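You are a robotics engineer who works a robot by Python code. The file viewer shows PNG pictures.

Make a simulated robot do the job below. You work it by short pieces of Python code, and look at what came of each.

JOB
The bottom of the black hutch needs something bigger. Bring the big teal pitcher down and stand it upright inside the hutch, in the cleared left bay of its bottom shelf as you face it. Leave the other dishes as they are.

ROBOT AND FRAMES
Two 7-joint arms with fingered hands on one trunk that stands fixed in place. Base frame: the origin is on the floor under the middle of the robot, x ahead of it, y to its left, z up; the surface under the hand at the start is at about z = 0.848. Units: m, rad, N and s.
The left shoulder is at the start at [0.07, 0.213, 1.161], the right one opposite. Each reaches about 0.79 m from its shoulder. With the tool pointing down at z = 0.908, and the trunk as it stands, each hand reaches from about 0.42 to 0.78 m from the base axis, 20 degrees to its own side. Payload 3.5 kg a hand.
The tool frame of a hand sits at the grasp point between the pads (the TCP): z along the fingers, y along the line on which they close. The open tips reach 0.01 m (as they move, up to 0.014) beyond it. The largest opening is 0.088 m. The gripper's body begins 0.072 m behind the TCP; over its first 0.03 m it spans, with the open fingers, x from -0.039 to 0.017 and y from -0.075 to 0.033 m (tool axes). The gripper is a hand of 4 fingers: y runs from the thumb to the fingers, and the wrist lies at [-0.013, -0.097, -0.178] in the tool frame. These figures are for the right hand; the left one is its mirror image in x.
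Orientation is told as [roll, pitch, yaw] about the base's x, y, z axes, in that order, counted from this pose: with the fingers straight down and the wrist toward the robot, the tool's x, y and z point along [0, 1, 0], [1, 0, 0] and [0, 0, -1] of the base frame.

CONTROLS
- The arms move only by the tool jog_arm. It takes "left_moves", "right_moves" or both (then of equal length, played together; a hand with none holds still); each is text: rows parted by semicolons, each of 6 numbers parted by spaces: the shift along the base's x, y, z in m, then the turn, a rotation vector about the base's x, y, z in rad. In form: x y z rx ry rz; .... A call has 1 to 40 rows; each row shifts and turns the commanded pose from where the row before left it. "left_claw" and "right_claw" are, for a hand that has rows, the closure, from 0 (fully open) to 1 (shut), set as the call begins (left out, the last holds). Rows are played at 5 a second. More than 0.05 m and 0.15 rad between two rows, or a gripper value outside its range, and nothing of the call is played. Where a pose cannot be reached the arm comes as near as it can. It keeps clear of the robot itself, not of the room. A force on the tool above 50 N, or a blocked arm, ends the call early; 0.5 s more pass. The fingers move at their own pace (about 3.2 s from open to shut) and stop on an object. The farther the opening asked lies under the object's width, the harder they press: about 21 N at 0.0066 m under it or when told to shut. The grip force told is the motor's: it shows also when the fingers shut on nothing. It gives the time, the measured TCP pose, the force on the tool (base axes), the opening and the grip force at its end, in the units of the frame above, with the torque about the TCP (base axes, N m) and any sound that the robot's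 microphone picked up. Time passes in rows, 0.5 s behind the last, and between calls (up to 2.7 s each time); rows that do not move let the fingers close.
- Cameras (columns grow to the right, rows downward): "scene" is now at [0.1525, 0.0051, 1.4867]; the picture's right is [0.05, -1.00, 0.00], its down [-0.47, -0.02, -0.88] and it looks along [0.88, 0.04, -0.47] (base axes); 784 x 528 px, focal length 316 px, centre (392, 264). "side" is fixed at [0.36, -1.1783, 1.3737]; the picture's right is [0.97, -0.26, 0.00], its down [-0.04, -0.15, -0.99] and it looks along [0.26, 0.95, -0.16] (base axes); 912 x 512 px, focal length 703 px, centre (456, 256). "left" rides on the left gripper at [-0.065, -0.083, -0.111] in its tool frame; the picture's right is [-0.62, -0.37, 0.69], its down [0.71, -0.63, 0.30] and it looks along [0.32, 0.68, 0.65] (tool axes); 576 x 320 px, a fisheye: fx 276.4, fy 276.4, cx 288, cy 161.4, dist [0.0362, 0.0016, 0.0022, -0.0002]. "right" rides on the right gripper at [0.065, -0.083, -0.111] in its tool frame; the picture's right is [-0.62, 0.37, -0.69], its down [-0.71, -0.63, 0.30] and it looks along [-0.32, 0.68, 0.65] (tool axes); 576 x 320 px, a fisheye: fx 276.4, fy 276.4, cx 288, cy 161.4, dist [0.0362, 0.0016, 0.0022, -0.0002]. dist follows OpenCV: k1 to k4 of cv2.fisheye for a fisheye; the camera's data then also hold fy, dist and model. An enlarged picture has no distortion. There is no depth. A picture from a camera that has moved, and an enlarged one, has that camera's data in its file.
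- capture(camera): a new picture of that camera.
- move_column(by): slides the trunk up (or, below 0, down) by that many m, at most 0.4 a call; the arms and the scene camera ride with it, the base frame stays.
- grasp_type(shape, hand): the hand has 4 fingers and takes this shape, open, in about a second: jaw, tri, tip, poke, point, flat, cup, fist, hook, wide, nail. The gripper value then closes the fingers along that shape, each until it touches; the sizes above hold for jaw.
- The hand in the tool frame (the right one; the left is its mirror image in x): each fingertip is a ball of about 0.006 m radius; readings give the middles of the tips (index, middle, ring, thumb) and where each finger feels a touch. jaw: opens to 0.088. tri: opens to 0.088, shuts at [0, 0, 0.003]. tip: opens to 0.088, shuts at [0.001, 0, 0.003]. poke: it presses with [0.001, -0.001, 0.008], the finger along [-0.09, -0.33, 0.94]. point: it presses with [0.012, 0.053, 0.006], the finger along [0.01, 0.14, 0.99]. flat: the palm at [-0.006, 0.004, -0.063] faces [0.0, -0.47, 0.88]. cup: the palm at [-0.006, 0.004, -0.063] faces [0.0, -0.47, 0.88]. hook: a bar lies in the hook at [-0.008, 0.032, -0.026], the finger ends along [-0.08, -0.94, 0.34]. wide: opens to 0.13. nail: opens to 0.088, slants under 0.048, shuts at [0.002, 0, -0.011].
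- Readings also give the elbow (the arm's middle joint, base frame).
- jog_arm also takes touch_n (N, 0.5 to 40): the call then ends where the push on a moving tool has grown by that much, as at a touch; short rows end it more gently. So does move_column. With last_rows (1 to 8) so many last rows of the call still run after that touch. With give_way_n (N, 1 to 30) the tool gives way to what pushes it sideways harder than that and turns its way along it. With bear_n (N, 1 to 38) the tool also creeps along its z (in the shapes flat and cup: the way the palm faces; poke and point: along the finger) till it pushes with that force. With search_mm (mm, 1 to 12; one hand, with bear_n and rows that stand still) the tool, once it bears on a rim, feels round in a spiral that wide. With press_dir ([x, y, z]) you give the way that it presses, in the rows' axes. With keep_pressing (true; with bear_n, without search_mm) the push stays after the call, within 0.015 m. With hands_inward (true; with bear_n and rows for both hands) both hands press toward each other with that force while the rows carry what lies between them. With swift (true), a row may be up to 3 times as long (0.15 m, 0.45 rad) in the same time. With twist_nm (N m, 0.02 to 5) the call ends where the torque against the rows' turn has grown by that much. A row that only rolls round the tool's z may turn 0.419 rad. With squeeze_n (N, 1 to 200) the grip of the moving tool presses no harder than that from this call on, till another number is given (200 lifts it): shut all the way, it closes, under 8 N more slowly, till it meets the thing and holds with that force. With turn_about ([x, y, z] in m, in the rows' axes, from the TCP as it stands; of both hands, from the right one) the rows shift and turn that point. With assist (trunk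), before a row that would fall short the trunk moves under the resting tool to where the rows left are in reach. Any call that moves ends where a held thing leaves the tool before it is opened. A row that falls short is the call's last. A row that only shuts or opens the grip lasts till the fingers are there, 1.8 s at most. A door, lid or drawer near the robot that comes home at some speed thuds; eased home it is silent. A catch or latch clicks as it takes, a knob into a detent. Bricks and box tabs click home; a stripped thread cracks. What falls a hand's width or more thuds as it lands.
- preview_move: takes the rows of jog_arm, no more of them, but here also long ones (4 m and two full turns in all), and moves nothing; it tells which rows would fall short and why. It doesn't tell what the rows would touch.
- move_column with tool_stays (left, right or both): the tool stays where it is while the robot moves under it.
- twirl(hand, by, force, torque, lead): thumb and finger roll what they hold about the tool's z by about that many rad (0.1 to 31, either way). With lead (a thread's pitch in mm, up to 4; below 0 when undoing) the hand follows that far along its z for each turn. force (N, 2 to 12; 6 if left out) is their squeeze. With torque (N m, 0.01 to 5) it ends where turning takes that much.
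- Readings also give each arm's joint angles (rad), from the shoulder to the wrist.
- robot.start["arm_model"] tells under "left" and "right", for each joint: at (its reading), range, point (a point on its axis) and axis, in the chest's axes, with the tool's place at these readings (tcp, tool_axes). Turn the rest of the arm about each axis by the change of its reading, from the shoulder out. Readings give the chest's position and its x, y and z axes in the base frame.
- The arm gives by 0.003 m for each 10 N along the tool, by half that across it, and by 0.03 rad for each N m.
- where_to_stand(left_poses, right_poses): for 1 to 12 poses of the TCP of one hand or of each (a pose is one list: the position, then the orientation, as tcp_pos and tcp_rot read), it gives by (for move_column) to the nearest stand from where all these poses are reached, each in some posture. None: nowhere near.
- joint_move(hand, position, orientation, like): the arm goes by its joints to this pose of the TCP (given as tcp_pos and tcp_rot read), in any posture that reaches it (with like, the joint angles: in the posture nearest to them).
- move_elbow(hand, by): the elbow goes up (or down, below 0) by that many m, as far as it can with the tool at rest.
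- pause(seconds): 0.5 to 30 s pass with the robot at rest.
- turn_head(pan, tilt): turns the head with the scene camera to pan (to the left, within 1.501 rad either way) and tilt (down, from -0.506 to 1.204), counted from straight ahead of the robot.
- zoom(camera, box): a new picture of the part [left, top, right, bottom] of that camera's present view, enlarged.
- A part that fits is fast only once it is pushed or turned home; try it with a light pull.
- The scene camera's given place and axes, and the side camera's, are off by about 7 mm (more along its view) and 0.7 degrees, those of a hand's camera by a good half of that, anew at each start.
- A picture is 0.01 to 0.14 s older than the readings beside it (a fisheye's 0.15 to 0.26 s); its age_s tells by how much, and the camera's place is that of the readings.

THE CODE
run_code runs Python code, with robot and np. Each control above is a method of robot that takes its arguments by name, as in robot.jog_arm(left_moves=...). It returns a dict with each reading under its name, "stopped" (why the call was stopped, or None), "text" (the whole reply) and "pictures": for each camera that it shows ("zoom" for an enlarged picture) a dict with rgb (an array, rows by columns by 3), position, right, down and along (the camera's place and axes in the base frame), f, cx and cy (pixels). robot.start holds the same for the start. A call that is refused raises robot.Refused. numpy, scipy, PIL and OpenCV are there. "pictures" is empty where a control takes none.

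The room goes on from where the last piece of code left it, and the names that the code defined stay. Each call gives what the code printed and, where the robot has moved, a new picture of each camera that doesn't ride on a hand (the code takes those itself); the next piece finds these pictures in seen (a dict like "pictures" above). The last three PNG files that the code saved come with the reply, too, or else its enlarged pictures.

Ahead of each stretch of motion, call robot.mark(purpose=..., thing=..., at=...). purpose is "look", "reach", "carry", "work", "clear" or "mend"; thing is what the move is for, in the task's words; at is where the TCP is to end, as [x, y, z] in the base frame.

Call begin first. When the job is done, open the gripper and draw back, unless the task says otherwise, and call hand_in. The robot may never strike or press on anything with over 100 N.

Request:
begin()

```text
The code runs in /workdir/runs/start0.
t: 0.0
left_tcp_pos: [0.5126, 0.2293, 1.4505]
left_tcp_rot: [0.001, 0.003, -0.001]
left_force: [-0.2, 0.4, 0.0]
left_ft_torque: [0.0, 0.04, 0.02]
left_finger_gap: 0.0876
left_grasp_force: 0.1
left_shape: jaw
left_fingertips: [[-0.005, 0.0489, 0.0018], [0.0087, 0.0506, 0.0038], [0.0231, 0.0498, 0.0], [-0.0005, -0.0502, 0.0011]]
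left_joint angles: [2.77, 0.086, -0.038, 0.518, -0.339, -1.604, 0.244]
left_elbow: [0.204, 0.237, 1.4236]
right_tcp_pos: [0.5113, -0.2336, 1.3886]
right_tcp_rot: [-0.001, 0.003, 0.0]
right_force: [0.7, 0.2, -0.2]
right_ft_torque: [0.0, -0.01, -0.03]
right_finger_gap: 0.0876
right_grasp_force: 0.0
right_shape: jaw
right_fingertips: [[0.0054, 0.0493, 0.0021], [-0.0092, 0.0498, 0.0033], [-0.023, 0.0505, 0.0003], [-0.0002, -0.0505, 0.0015]]
right_joint angles: [2.855, 0.079, 0.325, 0.845, 1.066, -1.22, -0.902]
right_elbow: [0.1788, -0.2264, 1.4383]
trunk travel left (down, up): [-0.724, 0.116]
chest position: [0.0031, 0.0005, 1.1602]
chest axes: [[1.0, -0.0002, -0.0027], [0.0002, 1.0, -0.0001], [0.0027, 0.0001, 1.0]]
head pan, tilt: [0.049, 0.485]
at 0 s; pictures: scene, side
```

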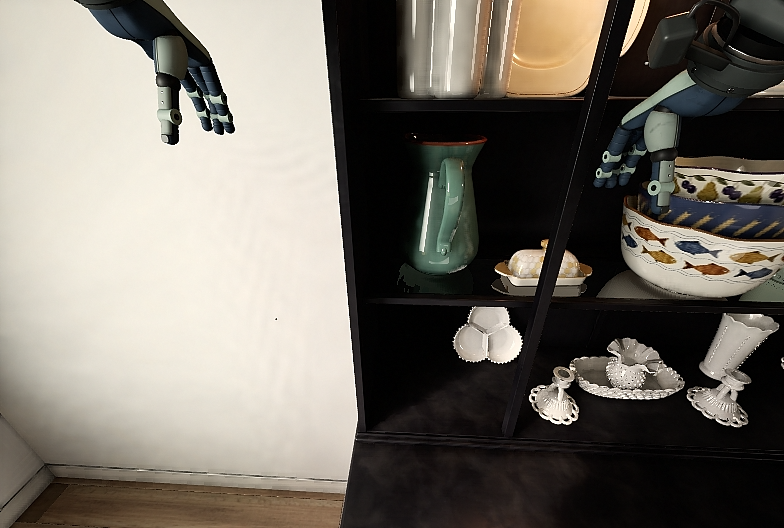

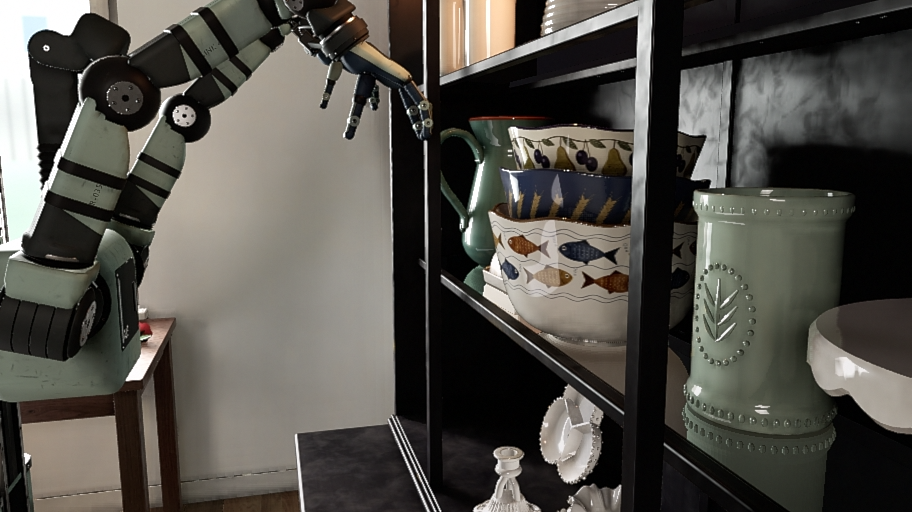

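```python
from PIL import Image
import json
print(robot.start.keys())
print({k:(v if k not in('pictures','text') else None) for k,v in robot.start.items()})
for c,p in robot.start['pictures'].items():
    print(c,{k:v for k,v in p.items() if k!='rgb'})
z1=robot.zoom(camera='scene',box=[340,80,620,320])['pictures']['zoom']
z2=robot.zoom(camera='side',box=[380,70,620,330])['pictures']['zoom']
z3=robot.zoom(camera='scene',box=[320,270,620,528])['pictures']['zoom']
def sv(p,n,g=1.0):
    a=p['rgb'] if isinstance(p,dict) else p
    a=(255*(np.asarray(a)/255.)**g).astype(np.uint8)
    Image.fromarray(a).save(n)
sv(z1,'z1.png',0.6);sv(z2,'z2.png',0.6);sv(z3,'z3.png',0.5)
for z in (z1,z2,z3): print({k:v for k,v in z.items() if k!='rgb'},z['rgb'].shape)
```

```text
dict_keys(['stopped', 'text', 't', 'left_tcp_pos', 'left_tcp_rot', 'left_force', 'left_ft_torque', 'left_finger_gap', 'left_grasp_force', 'left_shape', 'left_fingertips', 'left_joint angles', 'left_elbow', 'right_tcp_pos', 'right_tcp_rot', 'right_force', 'right_ft_torque', 'right_finger_gap', 'right_grasp_force', 'right_shape', 'right_fingertips', 'right_joint angles', 'right_elbow', 'trunk travel left (down, up)', 'chest position', 'chest axes', 'head pan, tilt', 'pictures', 'arm_model'])
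{'stopped': None, 'text': None, 't': 0.0, 'left_tcp_pos': [0.5126, 0.2293, 1.4505], 'left_tcp_rot': [0.001, 0.003, -0.001], 'left_force': [-0.2, 0.4, 0.0], 'left_ft_torque': [0.0, 0.04, 0.02], 'left_finger_gap': 0.0876, 'left_grasp_force': 0.1, 'left_shape': 'jaw', 'left_fingertips': [[-0.005, 0.0489, 0.0018], [0.0087, 0.0506, 0.0038], [0.0231, 0.0498, 0.0], [-0.0005, -0.0502, 0.0011]], 'left_joint angles': [2.77, 0.086, -0.038, 0.518, -0.339, -1.604, 0.244], 'left_elbow': [0.204, 0.237, 1.4236], 'right_tcp_pos': [0.5113, -0.2336, 1.3886], 'right_tcp_rot': [-0.001, 0.003, 0.0], 'right_force': [0.7, 0.2, -0.2], 'right_ft_torque': [0.0, -0.01, -0.03], 'right_finger_gap': 0.0876, 'right_grasp_force': 0.0, 'right_shape': 'jaw', 'right_fingertips': [[0.0054, 0.0493, 0.0021], [-0.0092, 0.0498, 0.0033], [-0.023, 0.0505, 0.0003], [-0.0002, -0.0505, 0.0015]], 'right_joint angles': [2.855, 0.079, 0.325, 0.845, 1.066, -1.22, -0.902], 'right_elbow': [0.1788, -0.2264, 1.4383], 'trunk travel left (down, up)': [-0.724, 0.116], 'chest position': [0.0031, 0.0005, 1.1602], 'chest axes': [[1.0, -0.0002, -0.0027], [0.0002, 1.0, -0.0001], [0.0027, 0.0001, 1.0]], 'head pan, tilt': [0.049, 0.485], 'pictures': None, 'arm_model': {'left': {'at': [2.76896, 0.08535, -0.0391, 0.51784, -0.3379, -1.60431, 0.24417], 'range': [[-1.15192, 2.96706], [-0.40143, 2.56563], [-2.56563, 2.56563], [0.03491, 2.51327], [-1.46608, 1.46608], [-2.00713, 2.00713], [-3.00197, 3.00197]], 'point': [[0.0668, 0.1453, 0.0004], [0.0668, 0.2128, 0.0004], [0.0987, 0.2203, 0.0826], [0.2, 0.239, 0.264], [0.3532, 0.2599, 0.4253], [0.4076, 0.2424, 0.4696], [0.4408, 0.2424, 0.4258]], 'axis': [[0.0, -1.0, -0.0001], [-0.9324, 0.0, 0.3615], [-0.3602, -0.0851, -0.929], [-0.0672, 0.9956, -0.0651], [-0.6301, 0.0083, 0.7764], [-0.1931, -0.9702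, -0.1464], [-0.6046, 0.0002, 0.7966]], 'slides': [False, False, False, False, False, False, False], 'tcp': [0.5051, 0.2298, 0.2922], 'tool_axes': [[0.0006, 1.0, 0.0003], [1.0, -0.0006, 0.0034], [0.0034, 0.0003, -1.0]]}, 'right': {'at': [2.85501, 0.07906, 0.32428, 0.84544, 1.06622, -1.22016, -0.90321], 'range': [[-1.15192, 2.96706], [-0.40143, 2.56563], [-2.56563, 2.56563], [0.03491, 2.51327], [-1.46608, 1.46608], [-2.00713, 2.00713], [-3.00197, 3.00197]], 'point': [[0.0668, -0.1455, 0.0003], [0.0668, -0.213, 0.0003], [0.0915, -0.22, 0.085], [0.1757, -0.2272, 0.2757], [0.3573, -0.1939, 0.4018], [0.4058, -0.2473, 0.4074], [0.4391, -0.2472, 0.3637]], 'axis': [[0.0, -1.0, -0.0001], [0.96, 0.0, -0.2801], [0.2792, -0.0791, 0.957], [-0.285, 0.9449, 0.1612], [0.3994, 0.27, -0.8761], [-0.6251, -0.6189, -0.4757], [0.6055, 0.0002, -0.7959]], 'slides': [False, False, False, False, False, False, False], 'tcp': [0.5034, -0.2346, 0.2301], 'tool_axes': [[0.0001, 1.0, 0.0003], [1.0, -0.0001, 0.0046], [0.0046, 0.0003, -1.0]]}}}
scene {'position': array([0.1525, 0.0051, 1.4867]), 'right': array([ 0.0495, -0.9988,  0.    ]), 'down': array([-0.4689, -0.0232, -0.8829]), 'along': array([ 0.8819,  0.0437, -0.4695]), 'f': 315.7, 'cx': 392.0, 'cy': 264.0, 'age_s': 0.037}
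right {'position': array([ 0.4273, -0.1695,  1.5006]), 'right': array([ 0.3698, -0.6203,  0.6917]), 'down': array([-0.6302, -0.7144, -0.3038]), 'along': array([ 0.6826, -0.3235, -0.6552]), 'f': 276.4, 'cx': 288.0, 'cy': 161.4, 'fy': 276.4, 'dist': array([ 0.0362,  0.0016,  0.0022, -0.0002]), 'model': 'fisheye', 'age_s': 0.192}
left {'position': array([0.4303, 0.1642, 1.5601]), 'right': array([-0.3682, -0.6197, -0.6931]), 'down': array([-0.6292,  0.7149, -0.305 ]), 'along': array([ 0.6846,  0.3237, -0.6532]), 'f': 276.4, 'cx': 288.0, 'cy': 161.4, 'fy': 276.4, 'dist': array([ 0.0362,  0.0016,  0.0022, -0.0002]), 'model': 'fisheye', 'age_s': 0.215}
side {'position': array([ 0.36  , -1.1783,  1.3737]), 'right': array([ 0.9652, -0.2613,  0.    ]), 'down': array([-0.041 , -0.1514, -0.9876]), 'along': array([ 0.2581,  0.9533, -0.1569]), 'f': 703.4, 'cx': 456.0, 'cy': 256.0, 'age_s': 0.084}
{'position': array([0.1525, 0.0051, 1.4867]), 'right': array([ 0.0495, -0.9988,  0.    ]), 'down': array([-0.4689, -0.0232, -0.8829]), 'along': array([ 0.8819,  0.0437, -0.4695]), 'f': 694.5, 'cx': 198.4, 'cy': 404.8, 'age_s': 0.037} (528, 784, 3)
{'position': array([ 0.36  , -1.1783,  1.3737]), 'right': array([ 0.9652, -0.2613,  0.    ]), 'down': array([-0.041 , -0.1514, -0.9876]), 'along': array([ 0.2581,  0.9533, -0.1569]), 'f': 1385.1, 'cx': 369.4, 'cy': 366.3, 'age_s': 0.084} (512, 912, 3)
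{'position': array([0.1525, 0.0051, 1.4867]), 'right': array([ 0.0495, -0.9988,  0.    ]), 'down': array([-0.4689, -0.0232, -0.8829]), 'along': array([ 0.8819,  0.0437, -0.4695]), 'f': 646.0, 'cx': 232.4, 'cy': -12.3, 'age_s': 0.037} (528, 784, 3)
at 0 s; pictures: z1.png, z2.png, z3.png
```

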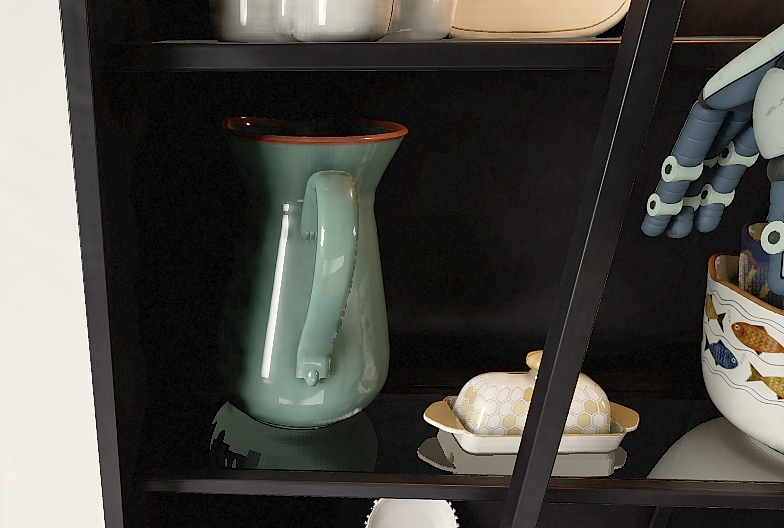

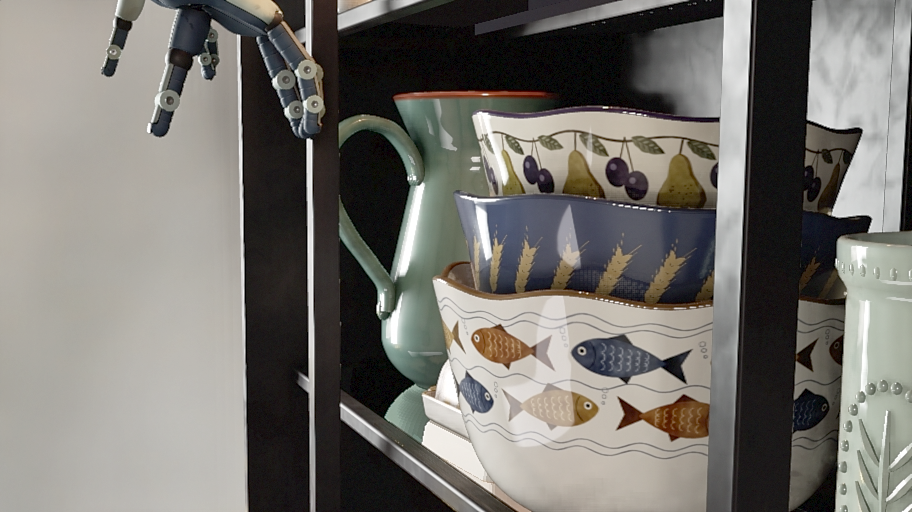

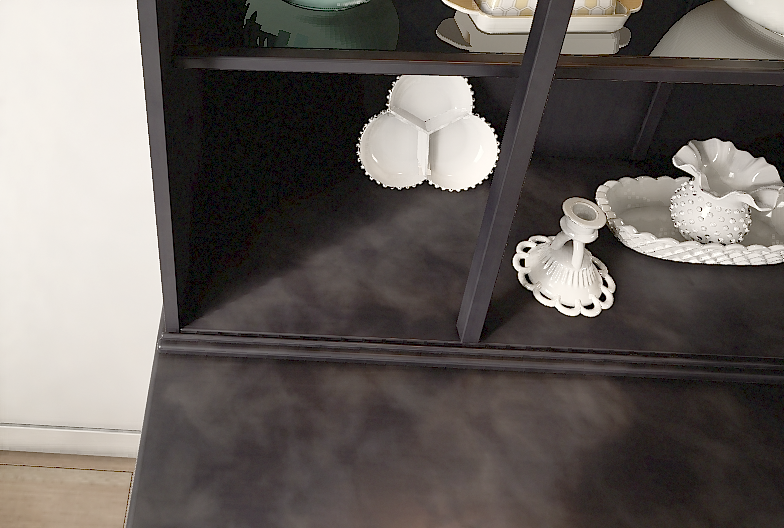

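```python
P0=robot.start['pictures']
def up(p,n,g=0.6,s=2):
    a=(255*(np.asarray(p['rgb'])/255.)**g).astype(np.uint8)
    im=Image.fromarray(a); im=im.resize((im.width*s,im.height*s),Image.LANCZOS); im.save(n)
up(P0['left'],'l.png');up(P0['right'],'r.png')
z4=robot.zoom(camera='side',box=[270,250,640,512])['pictures']['zoom']
sv(z4,'z4.png',0.5)
print({k:v for k,v in z4.items() if k!='rgb'})
```

```text
{'position': array([ 0.36  , -1.1783,  1.3737]), 'right': array([ 0.9652, -0.2613,  0.    ]), 'down': array([-0.041 , -0.1514, -0.9876]), 'along': array([ 0.2581,  0.9533, -0.1569]), 'f': 1374.5, 'cx': 458.0, 'cy': 11.7, 'age_s': 0.084}
at 0 s; pictures: l.png, r.png, z4.png
```

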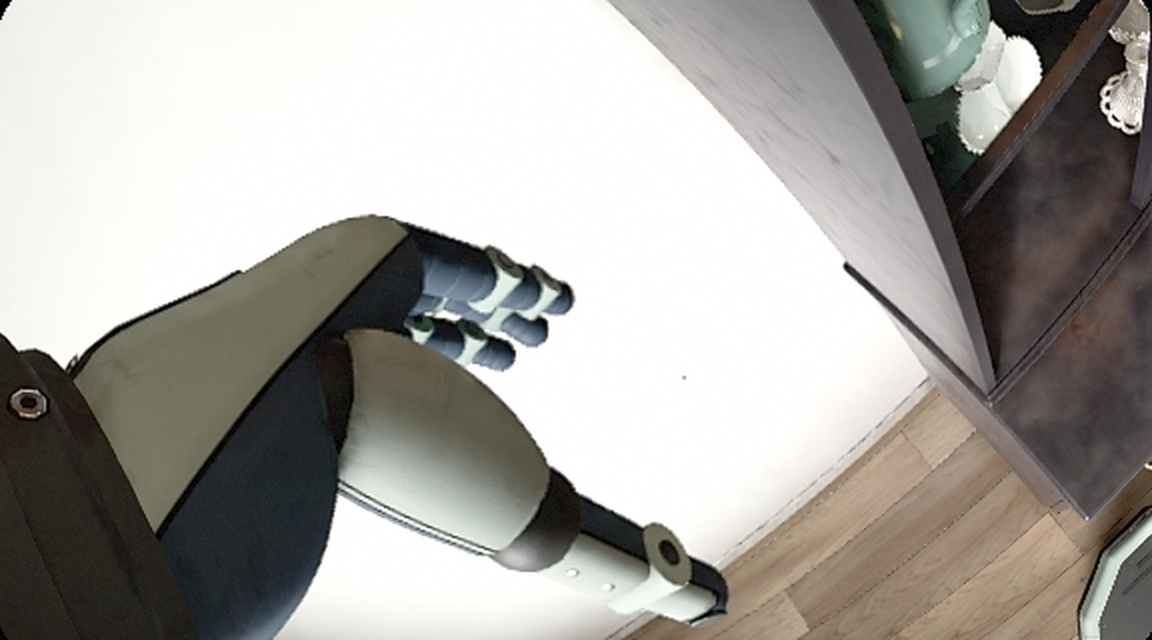

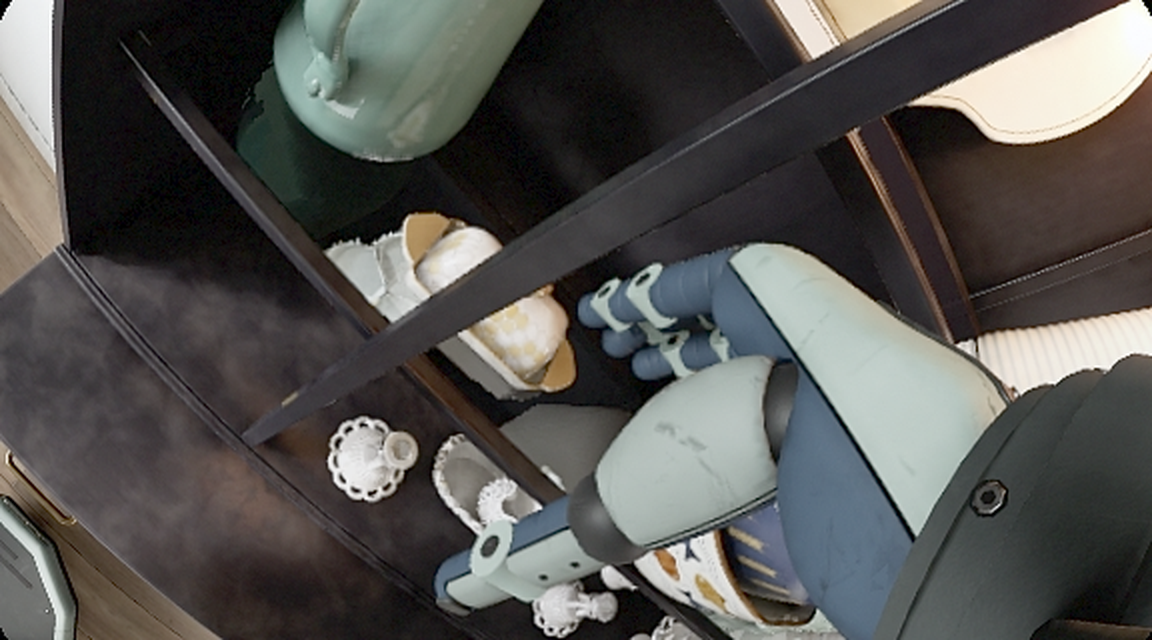

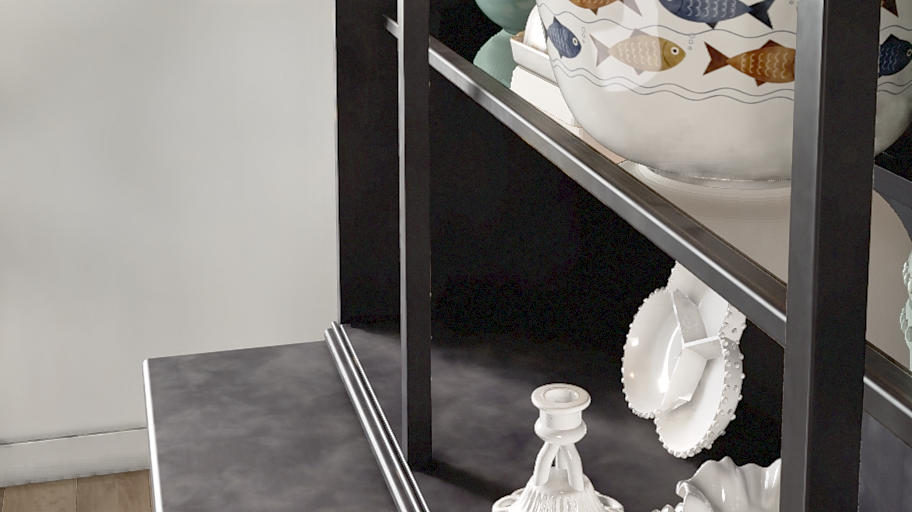

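```python
import cv2
np.set_printoptions(precision=4,suppress=True)
def ray(p,u,v):
    if p.get('model')=='fisheye':
        K=np.array([[p['f'],0,p['cx']],[0,p['fy'],p['cy']],[0,0,1.]])
        x,y=cv2.fisheye.undistortPoints(np.array([[[u,v]]],float),K,np.array(p['dist'],float))[0,0]
    else:
        x=(u-p['cx'])/p['f'];y=(v-p['cy'])/p['f']
    d=x*np.array(p['right'])+y*np.array(p['down'])+np.array(p['along'])
    return np.array(p['position'],float),d/np.linalg.norm(d)
def tri(*rs):
    A=np.zeros((3,3));b=np.zeros(3)
    for o,d in rs:
        M=np.eye(3)-np.outer(d,d);A+=M;b+=M@o
    X=np.linalg.solve(A,b)
    return X,[round(float(np.linalg.norm(np.cross(X-o,d))),4) for o,d in rs]
def hit(r,ax,val):
    o,d=r;return o+d*(val-o[ax])/d[ax]
def proj(p,X):
    X=np.atleast_2d(X)-np.array(p['position'])
    c=np.stack([X@np.array(p['right']),X@np.array(p['down']),X@np.array(p['along'])],1)
    if p.get('model')=='fisheye':
        r=np.hypot(c[:,0],c[:,1]);th=np.arctan2(r,c[:,2]);k=p['dist']
        td=th*(1+k[0]*th**2+k[1]*th**4+k[2]*th**6+k[3]*th**8)
        return np.stack([p['cx']+p['f']*td*c[:,0]/r,p['cy']+p['fy']*td*c[:,1]/r],1)
    return np.stack([p['cx']+p['f']*c[:,0]/c[:,2],p['cy']+p['f']*c[:,1]/c[:,2]],1)
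print('handle bottom nub',tri(ray(z1,312,380),ray(z2,381,310)),tri(ray(z1,312,380),ray(z2,381,310),ray(P0['right'],313/2,88/2)))
print('handle top',tri(ray(z1,333,172),ray(z2,365,115)))
print('rim near',tri(ray(z1,328,140),ray(z2,393,97)))
print('left front bottom corner',tri(ray(z3,180,331),ray(z4,343,323)))
print('post bottom front right',tri(ray(z3,479,343),ray(z4,410,470)))
print('post bottom front left',tri(ray(z3,461,342),ray(z4,401,455)))
print('shelf left end',tri(ray(z1,135,479),ray(z4,386,20)))
print('candle top',tri(ray(z3,584,211),ray(z4,561,394)),tri(ray(z3,584,211),ray(z4,561,394),ray(P0['right'],200,225)))
print('dish bottom right lobe',tri(ray(z3,457,191),ray(z4,683,457)))
print('dish centre',tri(ray(z3,428,130),ray(z4,685,345)))
print('counter front-left', hit(ray(z4,146,361),2,0.848),hit(ray(z4,326,341),2,0.848),hit(ray(z3,158,350),2,0.848))
z5=robot.zoom(camera='scene',box=[385,125,515,285])['pictures']['zoom']
z6=robot.zoom(camera='side',box=[410,105,570,280])['pictures']['zoom']
sv(z5,'z5.png',0.5);sv(z6,'z6.png',0.5)
```

```text
handle bottom nub (array([ 0.6717, -0.0629,  1.2369]), [0.0009, 0.0009]) (array([ 0.669 , -0.0621,  1.236 ]), [0.0012, 0.0036, 0.0046])
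handle top (array([ 0.6585, -0.0634,  1.401 ]), [0.002, 0.002])
rim near (array([ 0.6831, -0.0611,  1.4173]), [0.0035, 0.0035])
left front bottom corner (array([0.5797, 0.081 , 0.8605]), [0.0065, 0.0065])
post bottom front right (array([ 0.5772, -0.2242,  0.8627]), [0.0039, 0.0039])
post bottom front left (array([ 0.5748, -0.2051,  0.8661]), [0.0037, 0.0037])
shelf left end (array([0.6303, 0.0816, 1.1612]), [0.0001, 0.0001])
candle top (array([ 0.6589, -0.3379,  0.9651]), [0.0026, 0.0026]) (array([ 0.6579, -0.3348,  0.964 ]), [0.0032, 0.0041, 0.0042])
dish bottom right lobe (array([ 0.7882, -0.2564,  0.8604]), [0.0042, 0.0042])
dish centre (array([ 0.8103, -0.2136,  0.9361]), [0.0002, 0.0002])
counter front-left [0.3968 0.0772 0.848 ] [0.5679 0.0803 0.848 ] [0.5585 0.1016 0.848 ]
at 0 s; pictures: z5.png, z6.png
```

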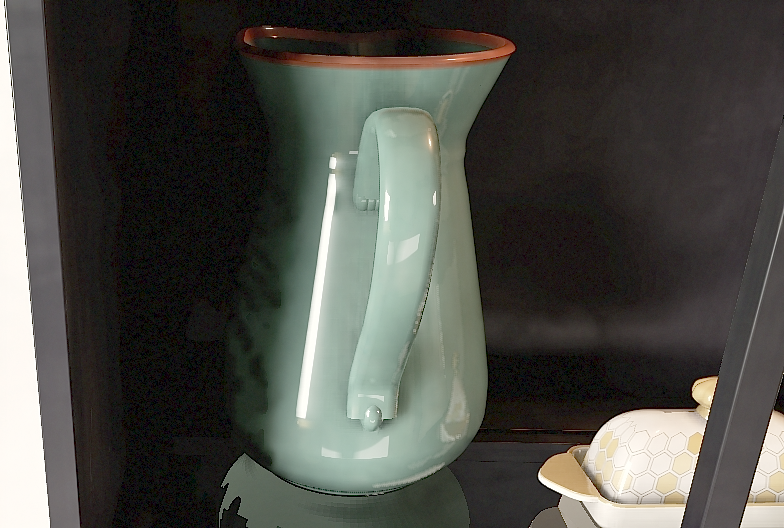

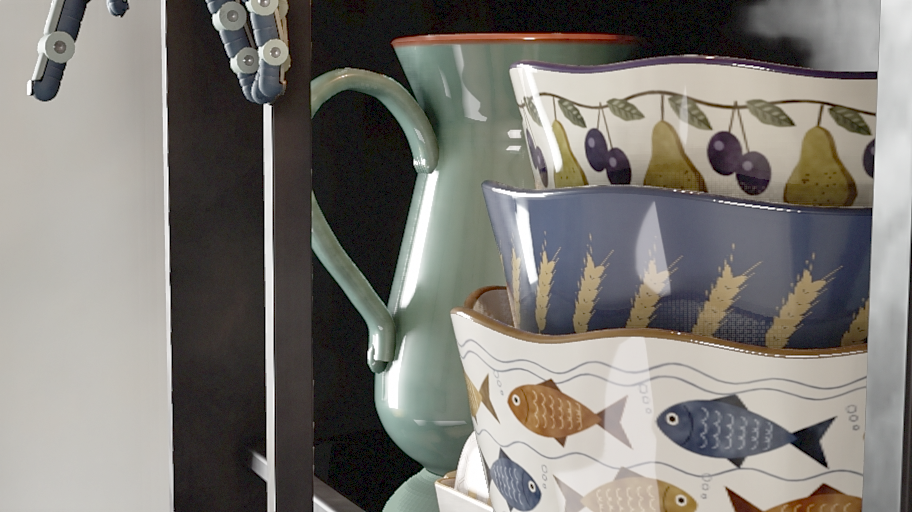

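```python
for n,(u,v) in dict(rimL=(391,42),rimR=(644,40),rimtop=(520,33),neck=(420,175),belly=(374,400),foot=(425,470),foot2=(440,474),htop=(347,68),htop_in=(347,91),h1o=(312,84),h1i=(312,117),h2i=(312,195),h2o=(312,248),h3o=(368,325),h3i=(388,308),hatt=(425,172),hin=(410,140)).items():
    print(n,hit(ray(z6,u,v),1,-0.058))
for n,(u,v,x) in dict(rimL=(237,45,.75),rimR=(516,45,.75),neckL=(270,150,.75),neckR=(465,150,.75),bellyR=(487,380,.75),bellyL=(226,370,.75),footfront=(352,495,.70),hL=(379,150,.625),hR=(440,150,.625),hL2=(376,250,.625),hR2=(435,250,.625),hL3=(350,380,.665),hR3=(399,380,.665),attL=(354,205,.695)).items():
    print(n,hit(ray(z5,u,v),0,x))
z7=robot.zoom(camera='scene',box=[345,270,445,330])['pictures']['zoom']
z8=robot.zoom(camera='side',box=[400,240,550,340])['pictures']['zoom']
z9=robot.zoom(camera='side',box=[350,400,500,512])['pictures']['zoom']
sv(z7,'z7.png',0.45);sv(z8,'z8.png',0.5);sv(z9,'z9.png',0.5)
```

```text
rimL [ 0.6832 -0.058   1.4138]
rimR [ 0.8347 -0.058   1.4162]
rimtop [ 0.7591 -0.058   1.4194]
neck [ 0.7004 -0.058   1.3402]
belly [ 0.6737 -0.058   1.213 ]
foot [ 0.7043 -0.058   1.1711]
foot2 [ 0.7134 -0.058   1.1684]
htop [ 0.6579 -0.058   1.3994]
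htop_in [ 0.6579 -0.058   1.3868]
h1o [ 0.6378 -0.058   1.3905]
h1i [ 0.6378 -0.058   1.3725]
h2i [ 0.6376 -0.058   1.3296]
h2o [ 0.6375 -0.058   1.3002]
h3o [ 0.6701 -0.058   1.2561]
h3i [ 0.6818 -0.058   1.2654]
hatt [ 0.7034 -0.058   1.3419]
hin [ 0.6945 -0.058   1.3598]
rimL [0.75   0.0152 1.4203]
rimR [ 0.75   -0.1325  1.4211]
neckL [ 0.75   -0.0042  1.3654]
neckR [ 0.75   -0.1122  1.3665]
bellyR [ 0.75   -0.142   1.2282]
bellyL [0.75   0.0189 1.2314]
footfront [ 0.7    -0.0591  1.1729]
hL [ 0.625  -0.0502  1.3913]
hR [ 0.625  -0.0768  1.3916]
hL2 [ 0.625  -0.0524  1.3462]
hR2 [ 0.625  -0.0793  1.3466]
hL3 [ 0.665  -0.0491  1.2634]
hR3 [ 0.665 -0.075  1.264]
attL [ 0.695  -0.0477  1.3491]
at 0 s; pictures: z7.png, z8.png, z9.png
```

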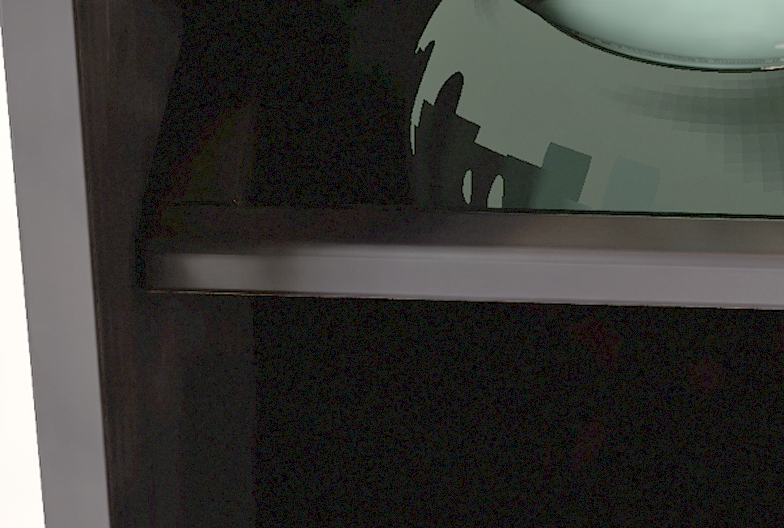

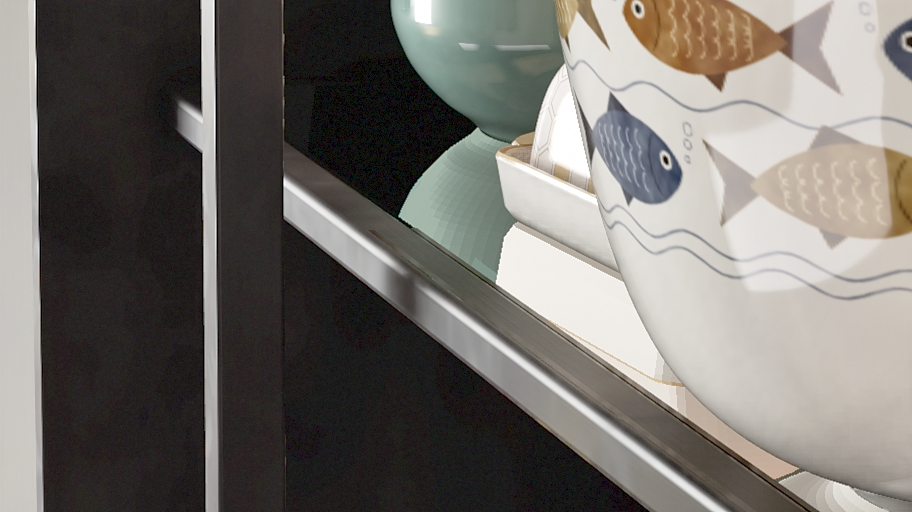

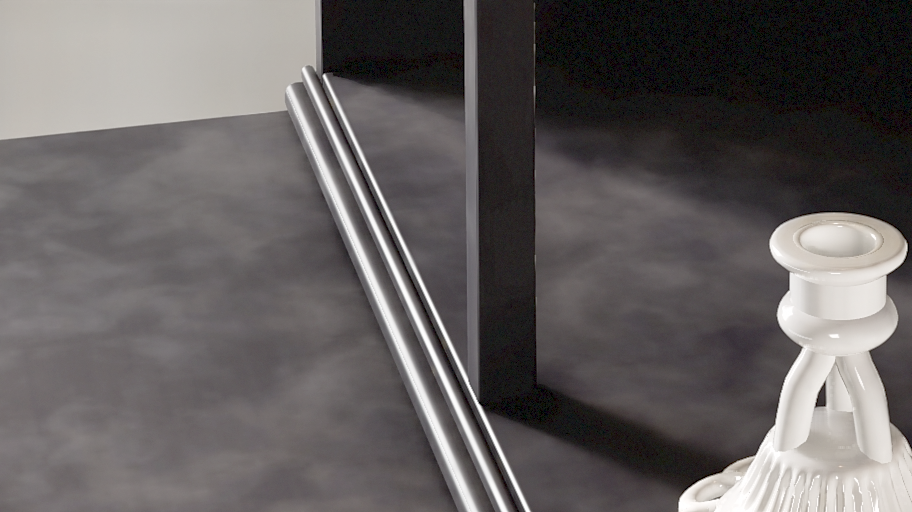

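```python
from scipy.spatial.transform import Rotation as Rot
R0=np.array([[0,1,0],[1,0,0],[0,0,-1.]]).T
def Rof(rpy): return Rot.from_euler('xyz',rpy).as_matrix()@R0
def rpyof(R): return Rot.from_matrix(R@R0.T).as_euler('xyz')
def yline(r1,r2):
    # intersection in xz of two rays (edge parallel to y)
    (o1,d1),(o2,d2)=r1,r2
    t=np.linalg.solve(np.array([[d1[0],-d2[0]],[d1[2],-d2[2]]]),(o2-o1)[[0,2]])
    return o1+t[0]*d1,o2+t[1]*d2
print('mid shelf bottom edge',yline(ray(z7,700,307),ray(z8,640,510)),yline(ray(z7,150,292),ray(z8,176,129)))
print('mid shelf top front edge',yline(ray(z7,700,254),ray(z8,722,510)))
print('mid shelf glass edge',yline(ray(z7,700,216),ray(z8,825,510)))
print('left end',tri(ray(z7,148,291),ray(z8,176,129)))
print('moulding top inner',yline(ray(z3,400,339),ray(z9,528,510)))
print('moulding bottom',yline(ray(z3,400,364),ray(z9,456,510)))
print('post back right bottom',hit(ray(z9,537,392),1,-0.224),hit(ray(z9,480,400),1,-0.224))
print('upper shelf',hit(ray(z1,350,42),0,0.63),hit(ray(z1,350,70),0,0.63))
for h in('left','right'):
    R=Rof(robot.start[h+'_tcp_rot']);T=np.array(robot.start[h+'_fingertips'])@R.T+robot.start[h+'_tcp_pos']
    print(h,T);print(proj(z2,T));print(proj(z1,T),proj(P0['scene'],T))
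za=robot.zoom(camera='scene',box=[345,400,445,467])['pictures']['zoom']
zb=robot.zoom(camera='scene',box=[460,380,590,467])['pictures']['zoom']
zc=robot.zoom(camera='side',box=[420,0,700,150])['pictures']['zoom']
sv(za,'za.png',0.45);sv(zb,'zb.png',0.45);sv(zc,'zc.png',0.45)
```

```text
mid shelf bottom edge (array([ 0.6279, -0.0484,  1.1501]), array([ 0.6279, -0.4325,  1.1501])) (array([0.6826, 0.0886, 1.1111]), array([0.6826, 0.3132, 1.1111]))
mid shelf top front edge (array([ 0.6206, -0.0467,  1.1698]), array([ 0.6206, -0.5026,  1.1698]))
mid shelf glass edge (array([ 0.6872, -0.0533,  1.1364]), array([ 0.6872, -0.3985,  1.1364]))
left end (array([0.6311, 0.0808, 1.1503]), [0.0021, 0.0021])
moulding top inner (array([ 0.5933, -0.152 ,  0.8324]), array([ 0.5933, -0.2296,  0.8324]))
moulding bottom (array([ 0.5781, -0.1517,  0.8131]), array([ 0.5781, -0.1893,  0.8131]))
post back right bottom [ 0.5978 -0.224   0.8702] [ 0.5787 -0.224   0.87  ]
upper shelf [ 0.63   -0.063   1.4832] [ 0.63   -0.0645  1.468 ]
left [[0.5615 0.2243 1.4485]
 [0.5632 0.238  1.4466]
 [0.5624 0.2524 1.4504]
 [0.4624 0.2289 1.4496]]
[[196.4181  70.1073]
 [196.2126  72.8717]
 [193.3587  69.7355]
 [ 94.7676  67.8722]]
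[[-157.0022  112.8577]
 [-178.3827  116.2615]
 [-205.8852  108.935 ]
 [-282.6211  132.7895]] [[230.4442 131.2913]
 [220.7253 132.8386]
 [208.2234 129.5081]
 [173.3414 140.3517]]
right [[ 0.5606 -0.2282  1.3863]
 [ 0.5611 -0.2428  1.3852]
 [ 0.5618 -0.2566  1.3882]
 [ 0.4608 -0.2338  1.3873]]
[[290.1836 127.7583]
 [295.3545 129.2573]
 [300.6816 124.4611]
 [145.3493 125.7591]]
[[641.5833 234.4374]
 [666.729  236.6082]
 [692.6184 231.3292]
 [770.6017 289.3694]] [[593.4586 186.558 ]
 [604.8891 187.5448]
 [616.6577 185.1451]
 [652.1067 211.5285]]
at 0 s; pictures: za.png, zb.png, zc.png
```

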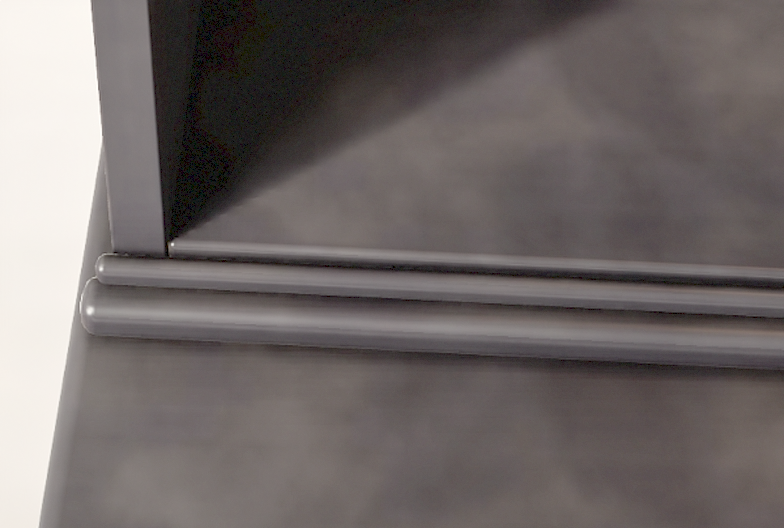

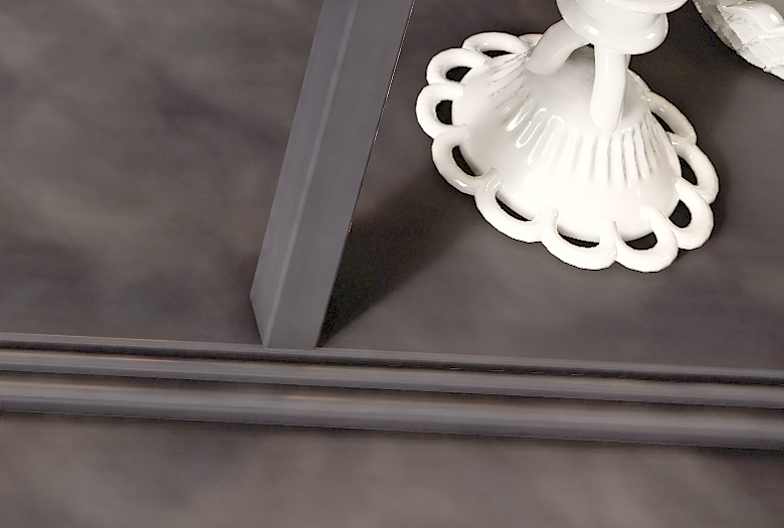

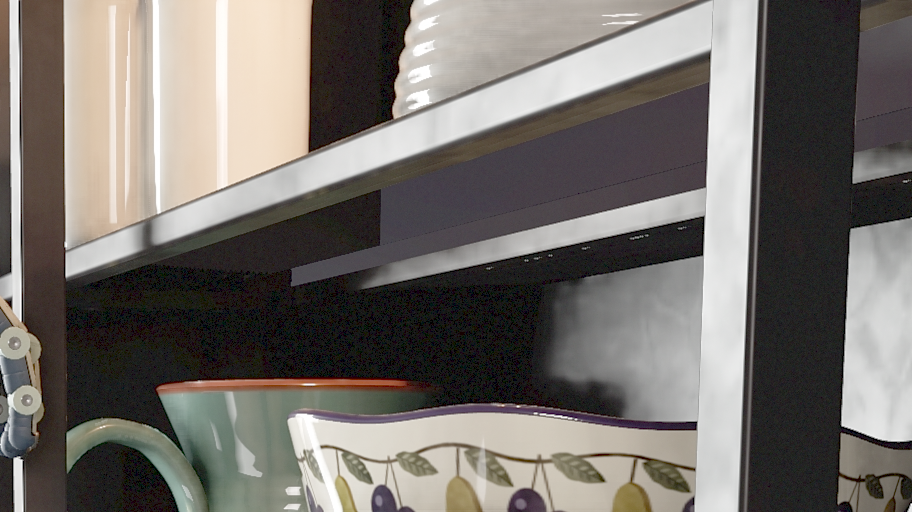

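```python
from PIL import ImageDraw
def tips(r,h):
    R=Rof(r[h+'_tcp_rot']);return np.array(r[h+'_fingertips'])@R.T+r[h+'_tcp_pos']
def ov(p,X,n,g=0.7,rad=0.006,s=1):
    a=(255*(np.asarray(p['rgb'])/255.)**g).astype(np.uint8);im=Image.fromarray(a)
    if s!=1: im=im.resize((im.width*s,im.height*s),Image.LANCZOS)
    d=ImageDraw.Draw(im)
    X=np.atleast_2d(X)
    for x,(u,v) in zip(X,proj(p,X)*s):
        r=max(1,s*rad*p['f']/abs((x-p['position'])@p['along']))
        d.ellipse([u-r,v-r,u+r,v+r],outline=(255,0,0))
    im.save(n)
TL=tips(robot.start,'left');TR=tips(robot.start,'right')
c1=robot.zoom(camera='scene',box=[140,80,260,160])['pictures']['zoom']
c2=robot.zoom(camera='scene',box=[575,145,695,225])['pictures']['zoom']
c3=robot.zoom(camera='side',box=[305,70,450,150])['pictures']['zoom']
ov(c1,TL,'c1.png');ov(c2,TR,'c2.png');ov(c3,np.vstack([TL,TR]),'c3.png')
print(proj(c1,TL),proj(c2,TR),proj(c3,np.vstack([TL,TR])))
```

```text
[[590.9399 337.8007]
 [527.4449 347.9091]
 [445.7689 326.1512]
 [217.8815 396.9933]] [[120.5492 274.1636]
 [195.2257 280.6103]
 [272.1113 264.9329]
 [503.7031 437.2985]] [[397.2095 228.2841]
 [396.5531 237.1133]
 [387.438  227.0965]
 [ 72.5459 221.1451]
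 [696.6891 412.4166]
 [713.2045 417.2044]
 [730.2189 401.8858]
 [234.0997 406.0313]]
at 0 s; pictures: c1.png, c2.png, c3.png
```

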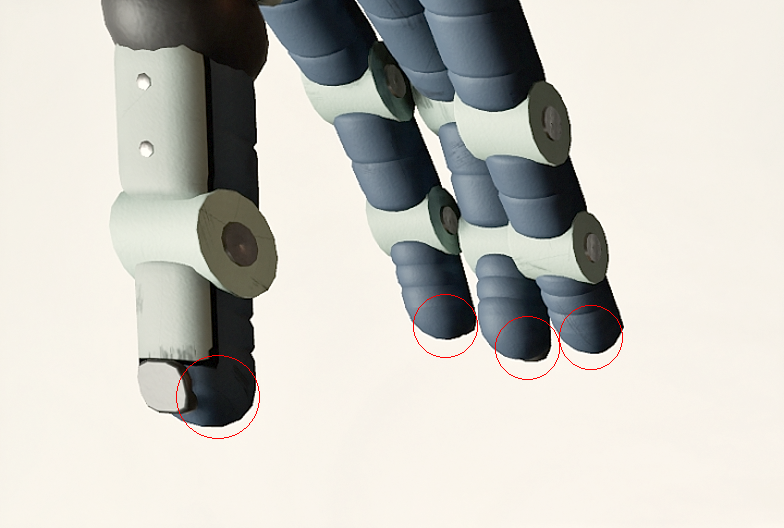

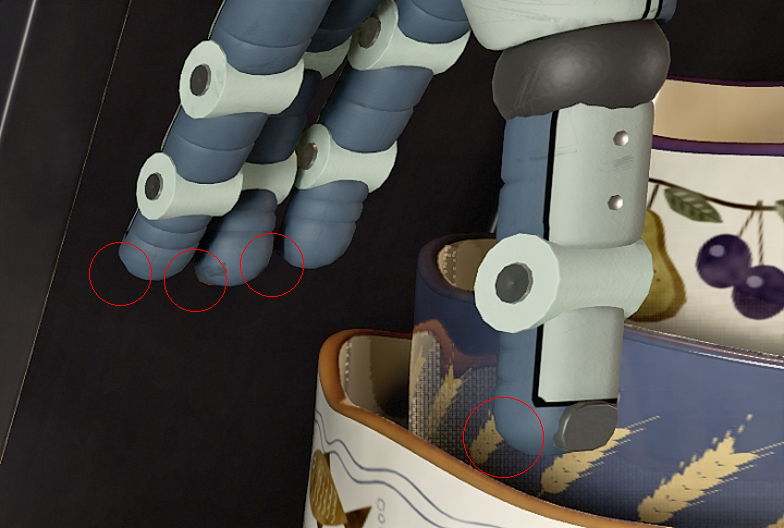

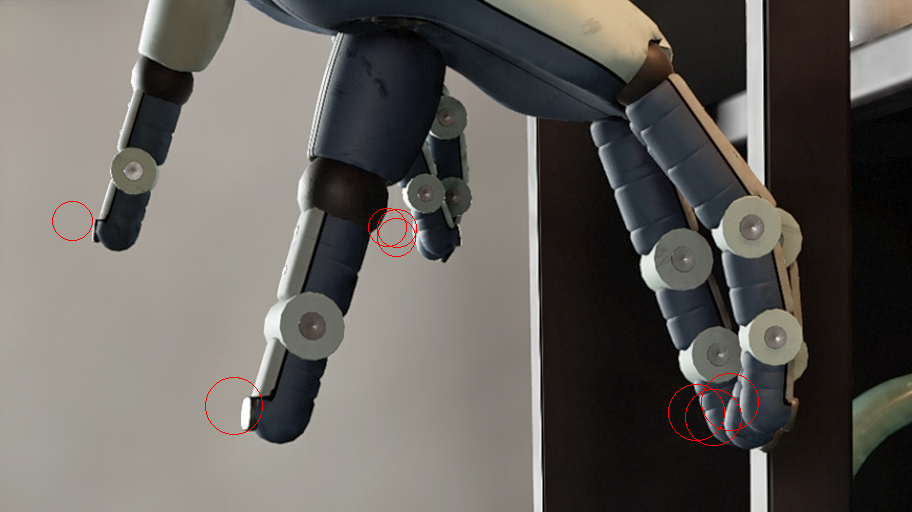

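```python
from scipy.optimize import least_squares
def corr(p,c):
    # c: 3 rot + 3 pos in the camera's own axes
    q=dict(p);M=np.stack([p['right'],p['down'],p['along']],1)
    M2=M@Rot.from_rotvec(c[:3]).as_matrix()
    q['right'],q['down'],q['along']=M2.T;q['position']=np.array(p['position'])+M@c[3:6];return q
known=[(0,c1,TL[0],588,321),(0,c1,TL[1],516,328),(0,c1,TL[2],443,307),(0,c1,TL[3],212,385),
(0,c2,TR[0],152,247),(0,c2,TR[1],230,254),(0,c2,TR[2],316,236),(0,c2,TR[3],537,414),
(1,c3,TL[3],118,230),(1,c3,TL[1],437,242),(1,c3,TR[3],280,414),(1,c3,TR[2],765,405),(1,c3,TR[1],750,421)]
ties=[[(0,z5,372,417),(1,z6,372,355),(2,P0['right'],156.5,44)],
[(0,z3,584,211),(1,z9,839,238),(2,P0['right'],200,225)],
[(0,z7,148,291),(1,z8,176,129)],
[(0,zb,317,347),(1,z9,480,402)],
[(0,za,173,245),(1,z9,327,77)],
[(0,za,106,264),(1,z9,308,72)],
[(0,za,93,305),(1,z9,295,93)],
[(0,z3,428,130),(1,z4,685,345)]]
def pr(r,X):
    o,d=r;return np.cross(X-o,d)
def ld(r,X,dirn):
    o,d=r;n=np.cross(d,dirn);return (X-o)@n/np.linalg.norm(n)
def res(x):
    C=x[:18].reshape(3,6);yaw=x[18];out=[]
    dy=np.array([-np.sin(yaw),np.cos(yaw),0])
    for i,s in enumerate([1,1,.6]): out+=list(C[i]/(s*np.array([.008,.008,.008,.005,.005,.008])))
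    for k,p,X,u,v in known: out+=list(pr(ray(corr(p,C[k]),u,v),X)/0.0012)
    Xs=[]
    for t in ties:
        rs=[ray(corr(p,C[k]),u,v) for k,p,u,v in t];X,_=tri(*rs);Xs.append(X)
        for r in rs: out+=list(pr(r,X)/0.0015)
    for (k,p,u,v,j,d) in [(0,z7,780,309,2,dy),(1,z8,640,510,2,dy),(0,z1,780,509,2,dy),(0,zb,780,375,4,dy),(1,z9,526,510,4,dy),(1,z8,217,10,3,[0,0,1.]),(0,zb,413,2,3,[0,0,1.]),(0,z1,684,2,3,[0,0,1.])]:
        out.append(ld(ray(corr(p,C[k]),u,v),Xs[j],np.array(d))/0.0015)
    res.X=Xs
    return np.array(out)
s=least_squares(res,np.zeros(19));C=s.x[:18].reshape(3,6);print(C,s.x[18],s.cost);print(np.round(res(s.x),1));print(np.array(res.X))
S=lambda p:corr(p,C[0]);D=lambda p:corr(p,C[1]);H=lambda p:corr(p,C[2])
print('htop',tri(ray(S(z5),404,108),ray(D(z6),347,68)))
print('rim near',tri(ray(S(z5),390,62),ray(D(z6),391,42)))
```

```text
[[-0.0058 -0.0067  0.0037  0.0006  0.0001  0.0045]
 [ 0.0005 -0.0087 -0.0003  0.0006  0.0008 -0.0087]
 [ 0.0006 -0.0007  0.0006  0.     -0.0013 -0.0036]] -0.0029452647464604347 6.903982563001936
[-0.7 -0.8  0.5  0.1  0.   0.6  0.1 -1.1 -0.   0.1  0.2 -1.1  0.1 -0.1
  0.1  0.  -0.4 -0.8 -0.1  0.1 -0.1  0.3 -0.3  0.9  0.1 -0.3 -0.4 -0.4
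  0.5 -0.4 -0.1 -0.1  0.1 -0.1 -0.  -0.2 -0.4 -0.2 -1.   0.5  0.3  1.
 -0.6  0.1 -0.4  0.3 -0.   0.1 -0.4  0.  -0.4  0.4 -0.1  0.6  0.2 -0.1
  0.3  0.1  0.   0.3  0.3 -0.1 -0.1 -0.3  0.3 -0.2  0.   0.4 -0.2  0.2
 -0.1 -0.1  0.1 -0.2  0.1 -0.   0.1  0.   0.1 -0.  -0.1  0.   0.3 -0.1
  0.2 -0.2 -0.2 -0.   0.3  0.   0.2 -0.1 -0.2  0.  -0.1 -0.  -0.1  0.1
  0.1  0.  -0.2 -0.  -0.1  0.1  0.1 -0.1 -0.8  0.2 -0.5  0.4  0.4  0.1
  0.4 -0.2  0.1 -0.4 -0.1  0.1  0.1]
[[ 0.662  -0.0589  1.239 ]
 [ 0.6558 -0.3303  0.9604]
 [ 0.621   0.0827  1.1517]
 [ 0.5709 -0.2168  0.8629]
 [ 0.5723  0.0838  0.8586]
 [ 0.5677  0.1015  0.8549]
 [ 0.5625  0.1048  0.8448]
 [ 0.8058 -0.2062  0.9324]]
htop (array([ 0.6475, -0.0599,  1.4005]), [0.0, 0.0])
rim near (array([ 0.6743, -0.0552,  1.4158]), [0.0007, 0.0007])
at 0 s; pictures: none, as the robot has not moved
```

```python
for n,(u,v) in dict(rimL=(391,42),rimR=(644,40),rimtop=(520,33),neck=(420,175),belly=(374,400),foot=(425,470),foot2=(440,474),htop=(347,68),htop_in=(347,91),h1o=(312,84),h1i=(312,117),h2i=(312,195),h2o=(312,248),h3o=(368,325),h3i=(388,308),hatt=(425,172),hin=(410,140)).items():
    print(n,hit(ray(D(z6),u,v),1,-0.056))
for n,(u,v,x) in dict(rimL=(237,45,.74),rimR=(516,45,.74),neckL=(270,150,.74),neckR=(465,150,.74),bellyR=(487,380,.73),bellyL=(226,370,.74),footfront=(352,495,.695),hL=(379,150,.612),hR=(440,150,.612),hL1=(379,200,.612),hR1=(439,200,.612),hL2=(376,250,.615),hR2=(435,250,.615),hL4=(369,300,.628),hR4=(424,300,.628),hL3=(350,380,.66),hR3=(399,380,.66),attL=(354,205,.685)).items():
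    print(n,hit(ray(S(z5),u,v),0,x))
print('mid shelf',hit(ray(D(z8),640,510),0,0.6205),hit(ray(D(z8),722,510),0,0.6205),hit(ray(S(z7),700,307),0,0.6205),hit(ray(S(z7),700,254),0,0.6205))
print('upper',hit(ray(S(z1),350,42),0,0.6205),hit(ray(S(z1),350,70),0,0.6205),hit(ray(D(zc),700,50),0,0.6205),hit(ray(D(zc),100,270),0,0.6205),hit(ray(D(zc),100,238),0,0.6205))
print('post',hit(ray(S(zb),262,346),0,0.571),hit(ray(S(zb),250,298),2,0.861))
print('dish left',hit(ray(S(z3),357,150),0,0.80), hit(ray(S(z3),395,189),2,0.861),hit(ray(S(z3),457,191),2,0.861), hit(ray(D(z4),622,370),1,-0.13))
print('butter',hit(ray(S(z1),423,415),2,1.195))
# overlay
def circ(c,r,n=48):
    a=np.linspace(0,2*np.pi,n,endpoint=False);return np.array(c)+r*np.stack([np.cos(a),np.sin(a),0*a],1)
cx,cy=0.744,-0.053
M=np.vstack([circ([cx,cy,1.417],0.071),circ([cx,cy,1.355],0.052),circ([cx,cy,1.225],0.080),circ([cx,cy,1.170],0.048)])
ov(S(z5),M,'o1.png',0.45,0.0005);ov(D(z6),M,'o2.png',0.5,0.0005);ov(H(P0['right']),M,'o3.png',0.5,0.0005,2)
```

```text
rimL [ 0.674  -0.056   1.4151]
rimR [ 0.826  -0.056   1.4174]
rimtop [ 0.7502 -0.056   1.4207]
neck [ 0.6912 -0.056   1.341 ]
belly [ 0.6642 -0.056   1.213 ]
foot [ 0.6949 -0.056   1.1708]
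foot2 [ 0.7041 -0.056   1.1681]
htop [ 0.6485 -0.056   1.4006]
htop_in [ 0.6485 -0.056   1.388 ]
h1o [ 0.6284 -0.056   1.3918]
h1i [ 0.6283 -0.056   1.3736]
h2i [ 0.6281 -0.056   1.3304]
h2o [ 0.628  -0.056   1.3007]
h3o [ 0.6606 -0.056   1.2563]
h3i [ 0.6725 -0.056   1.2658]
hatt [ 0.6942 -0.056   1.3427]
hin [ 0.6853 -0.056   1.3607]
rimL [0.74   0.0174 1.4161]
rimR [ 0.74   -0.1268  1.4161]
neckL [ 0.74   -0.0012  1.3623]
neckR [ 0.74   -0.1068  1.3628]
bellyR [ 0.73   -0.1328  1.2316]
bellyL [0.74   0.0222 1.2311]
footfront [ 0.695  -0.0544  1.1712]
hL [ 0.612  -0.0462  1.3894]
hR [ 0.612  -0.0718  1.3895]
hL1 [ 0.612  -0.0477  1.3681]
hR1 [ 0.612  -0.0736  1.3683]
hL2 [ 0.615  -0.0484  1.3449]
hR2 [ 0.615  -0.0746  1.3451]
hL4 [ 0.628  -0.0484  1.3167]
hR4 [ 0.628  -0.0741  1.3171]
hL3 [ 0.66   -0.0452  1.2612]
hR3 [ 0.66   -0.0706  1.2617]
attL [ 0.685  -0.0438  1.3468]
mid shelf [ 0.6205 -0.4357  1.1501] [ 0.6205 -0.4885  1.1645] [ 0.6205 -0.0438  1.1515] [ 0.6205 -0.043   1.1661]
upper [ 0.6205 -0.0594  1.4779] [ 0.6205 -0.0609  1.4631] [ 0.6205 -0.7017  1.4675] [ 0.6205 -0.1534  1.4643] [ 0.6205 -0.1535  1.4784]
post [ 0.571  -0.1988  0.8609] [ 0.5885 -0.1991  0.861 ]
dish left [ 0.8    -0.1184  0.9021] [ 0.7751 -0.1675  0.861 ] [ 0.7754 -0.246   0.861 ] [ 0.7812 -0.13    0.8804]
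butter [ 0.6823 -0.1567  1.195 ]
at 0 s; pictures: o1.png, o2.png, o3.png
```

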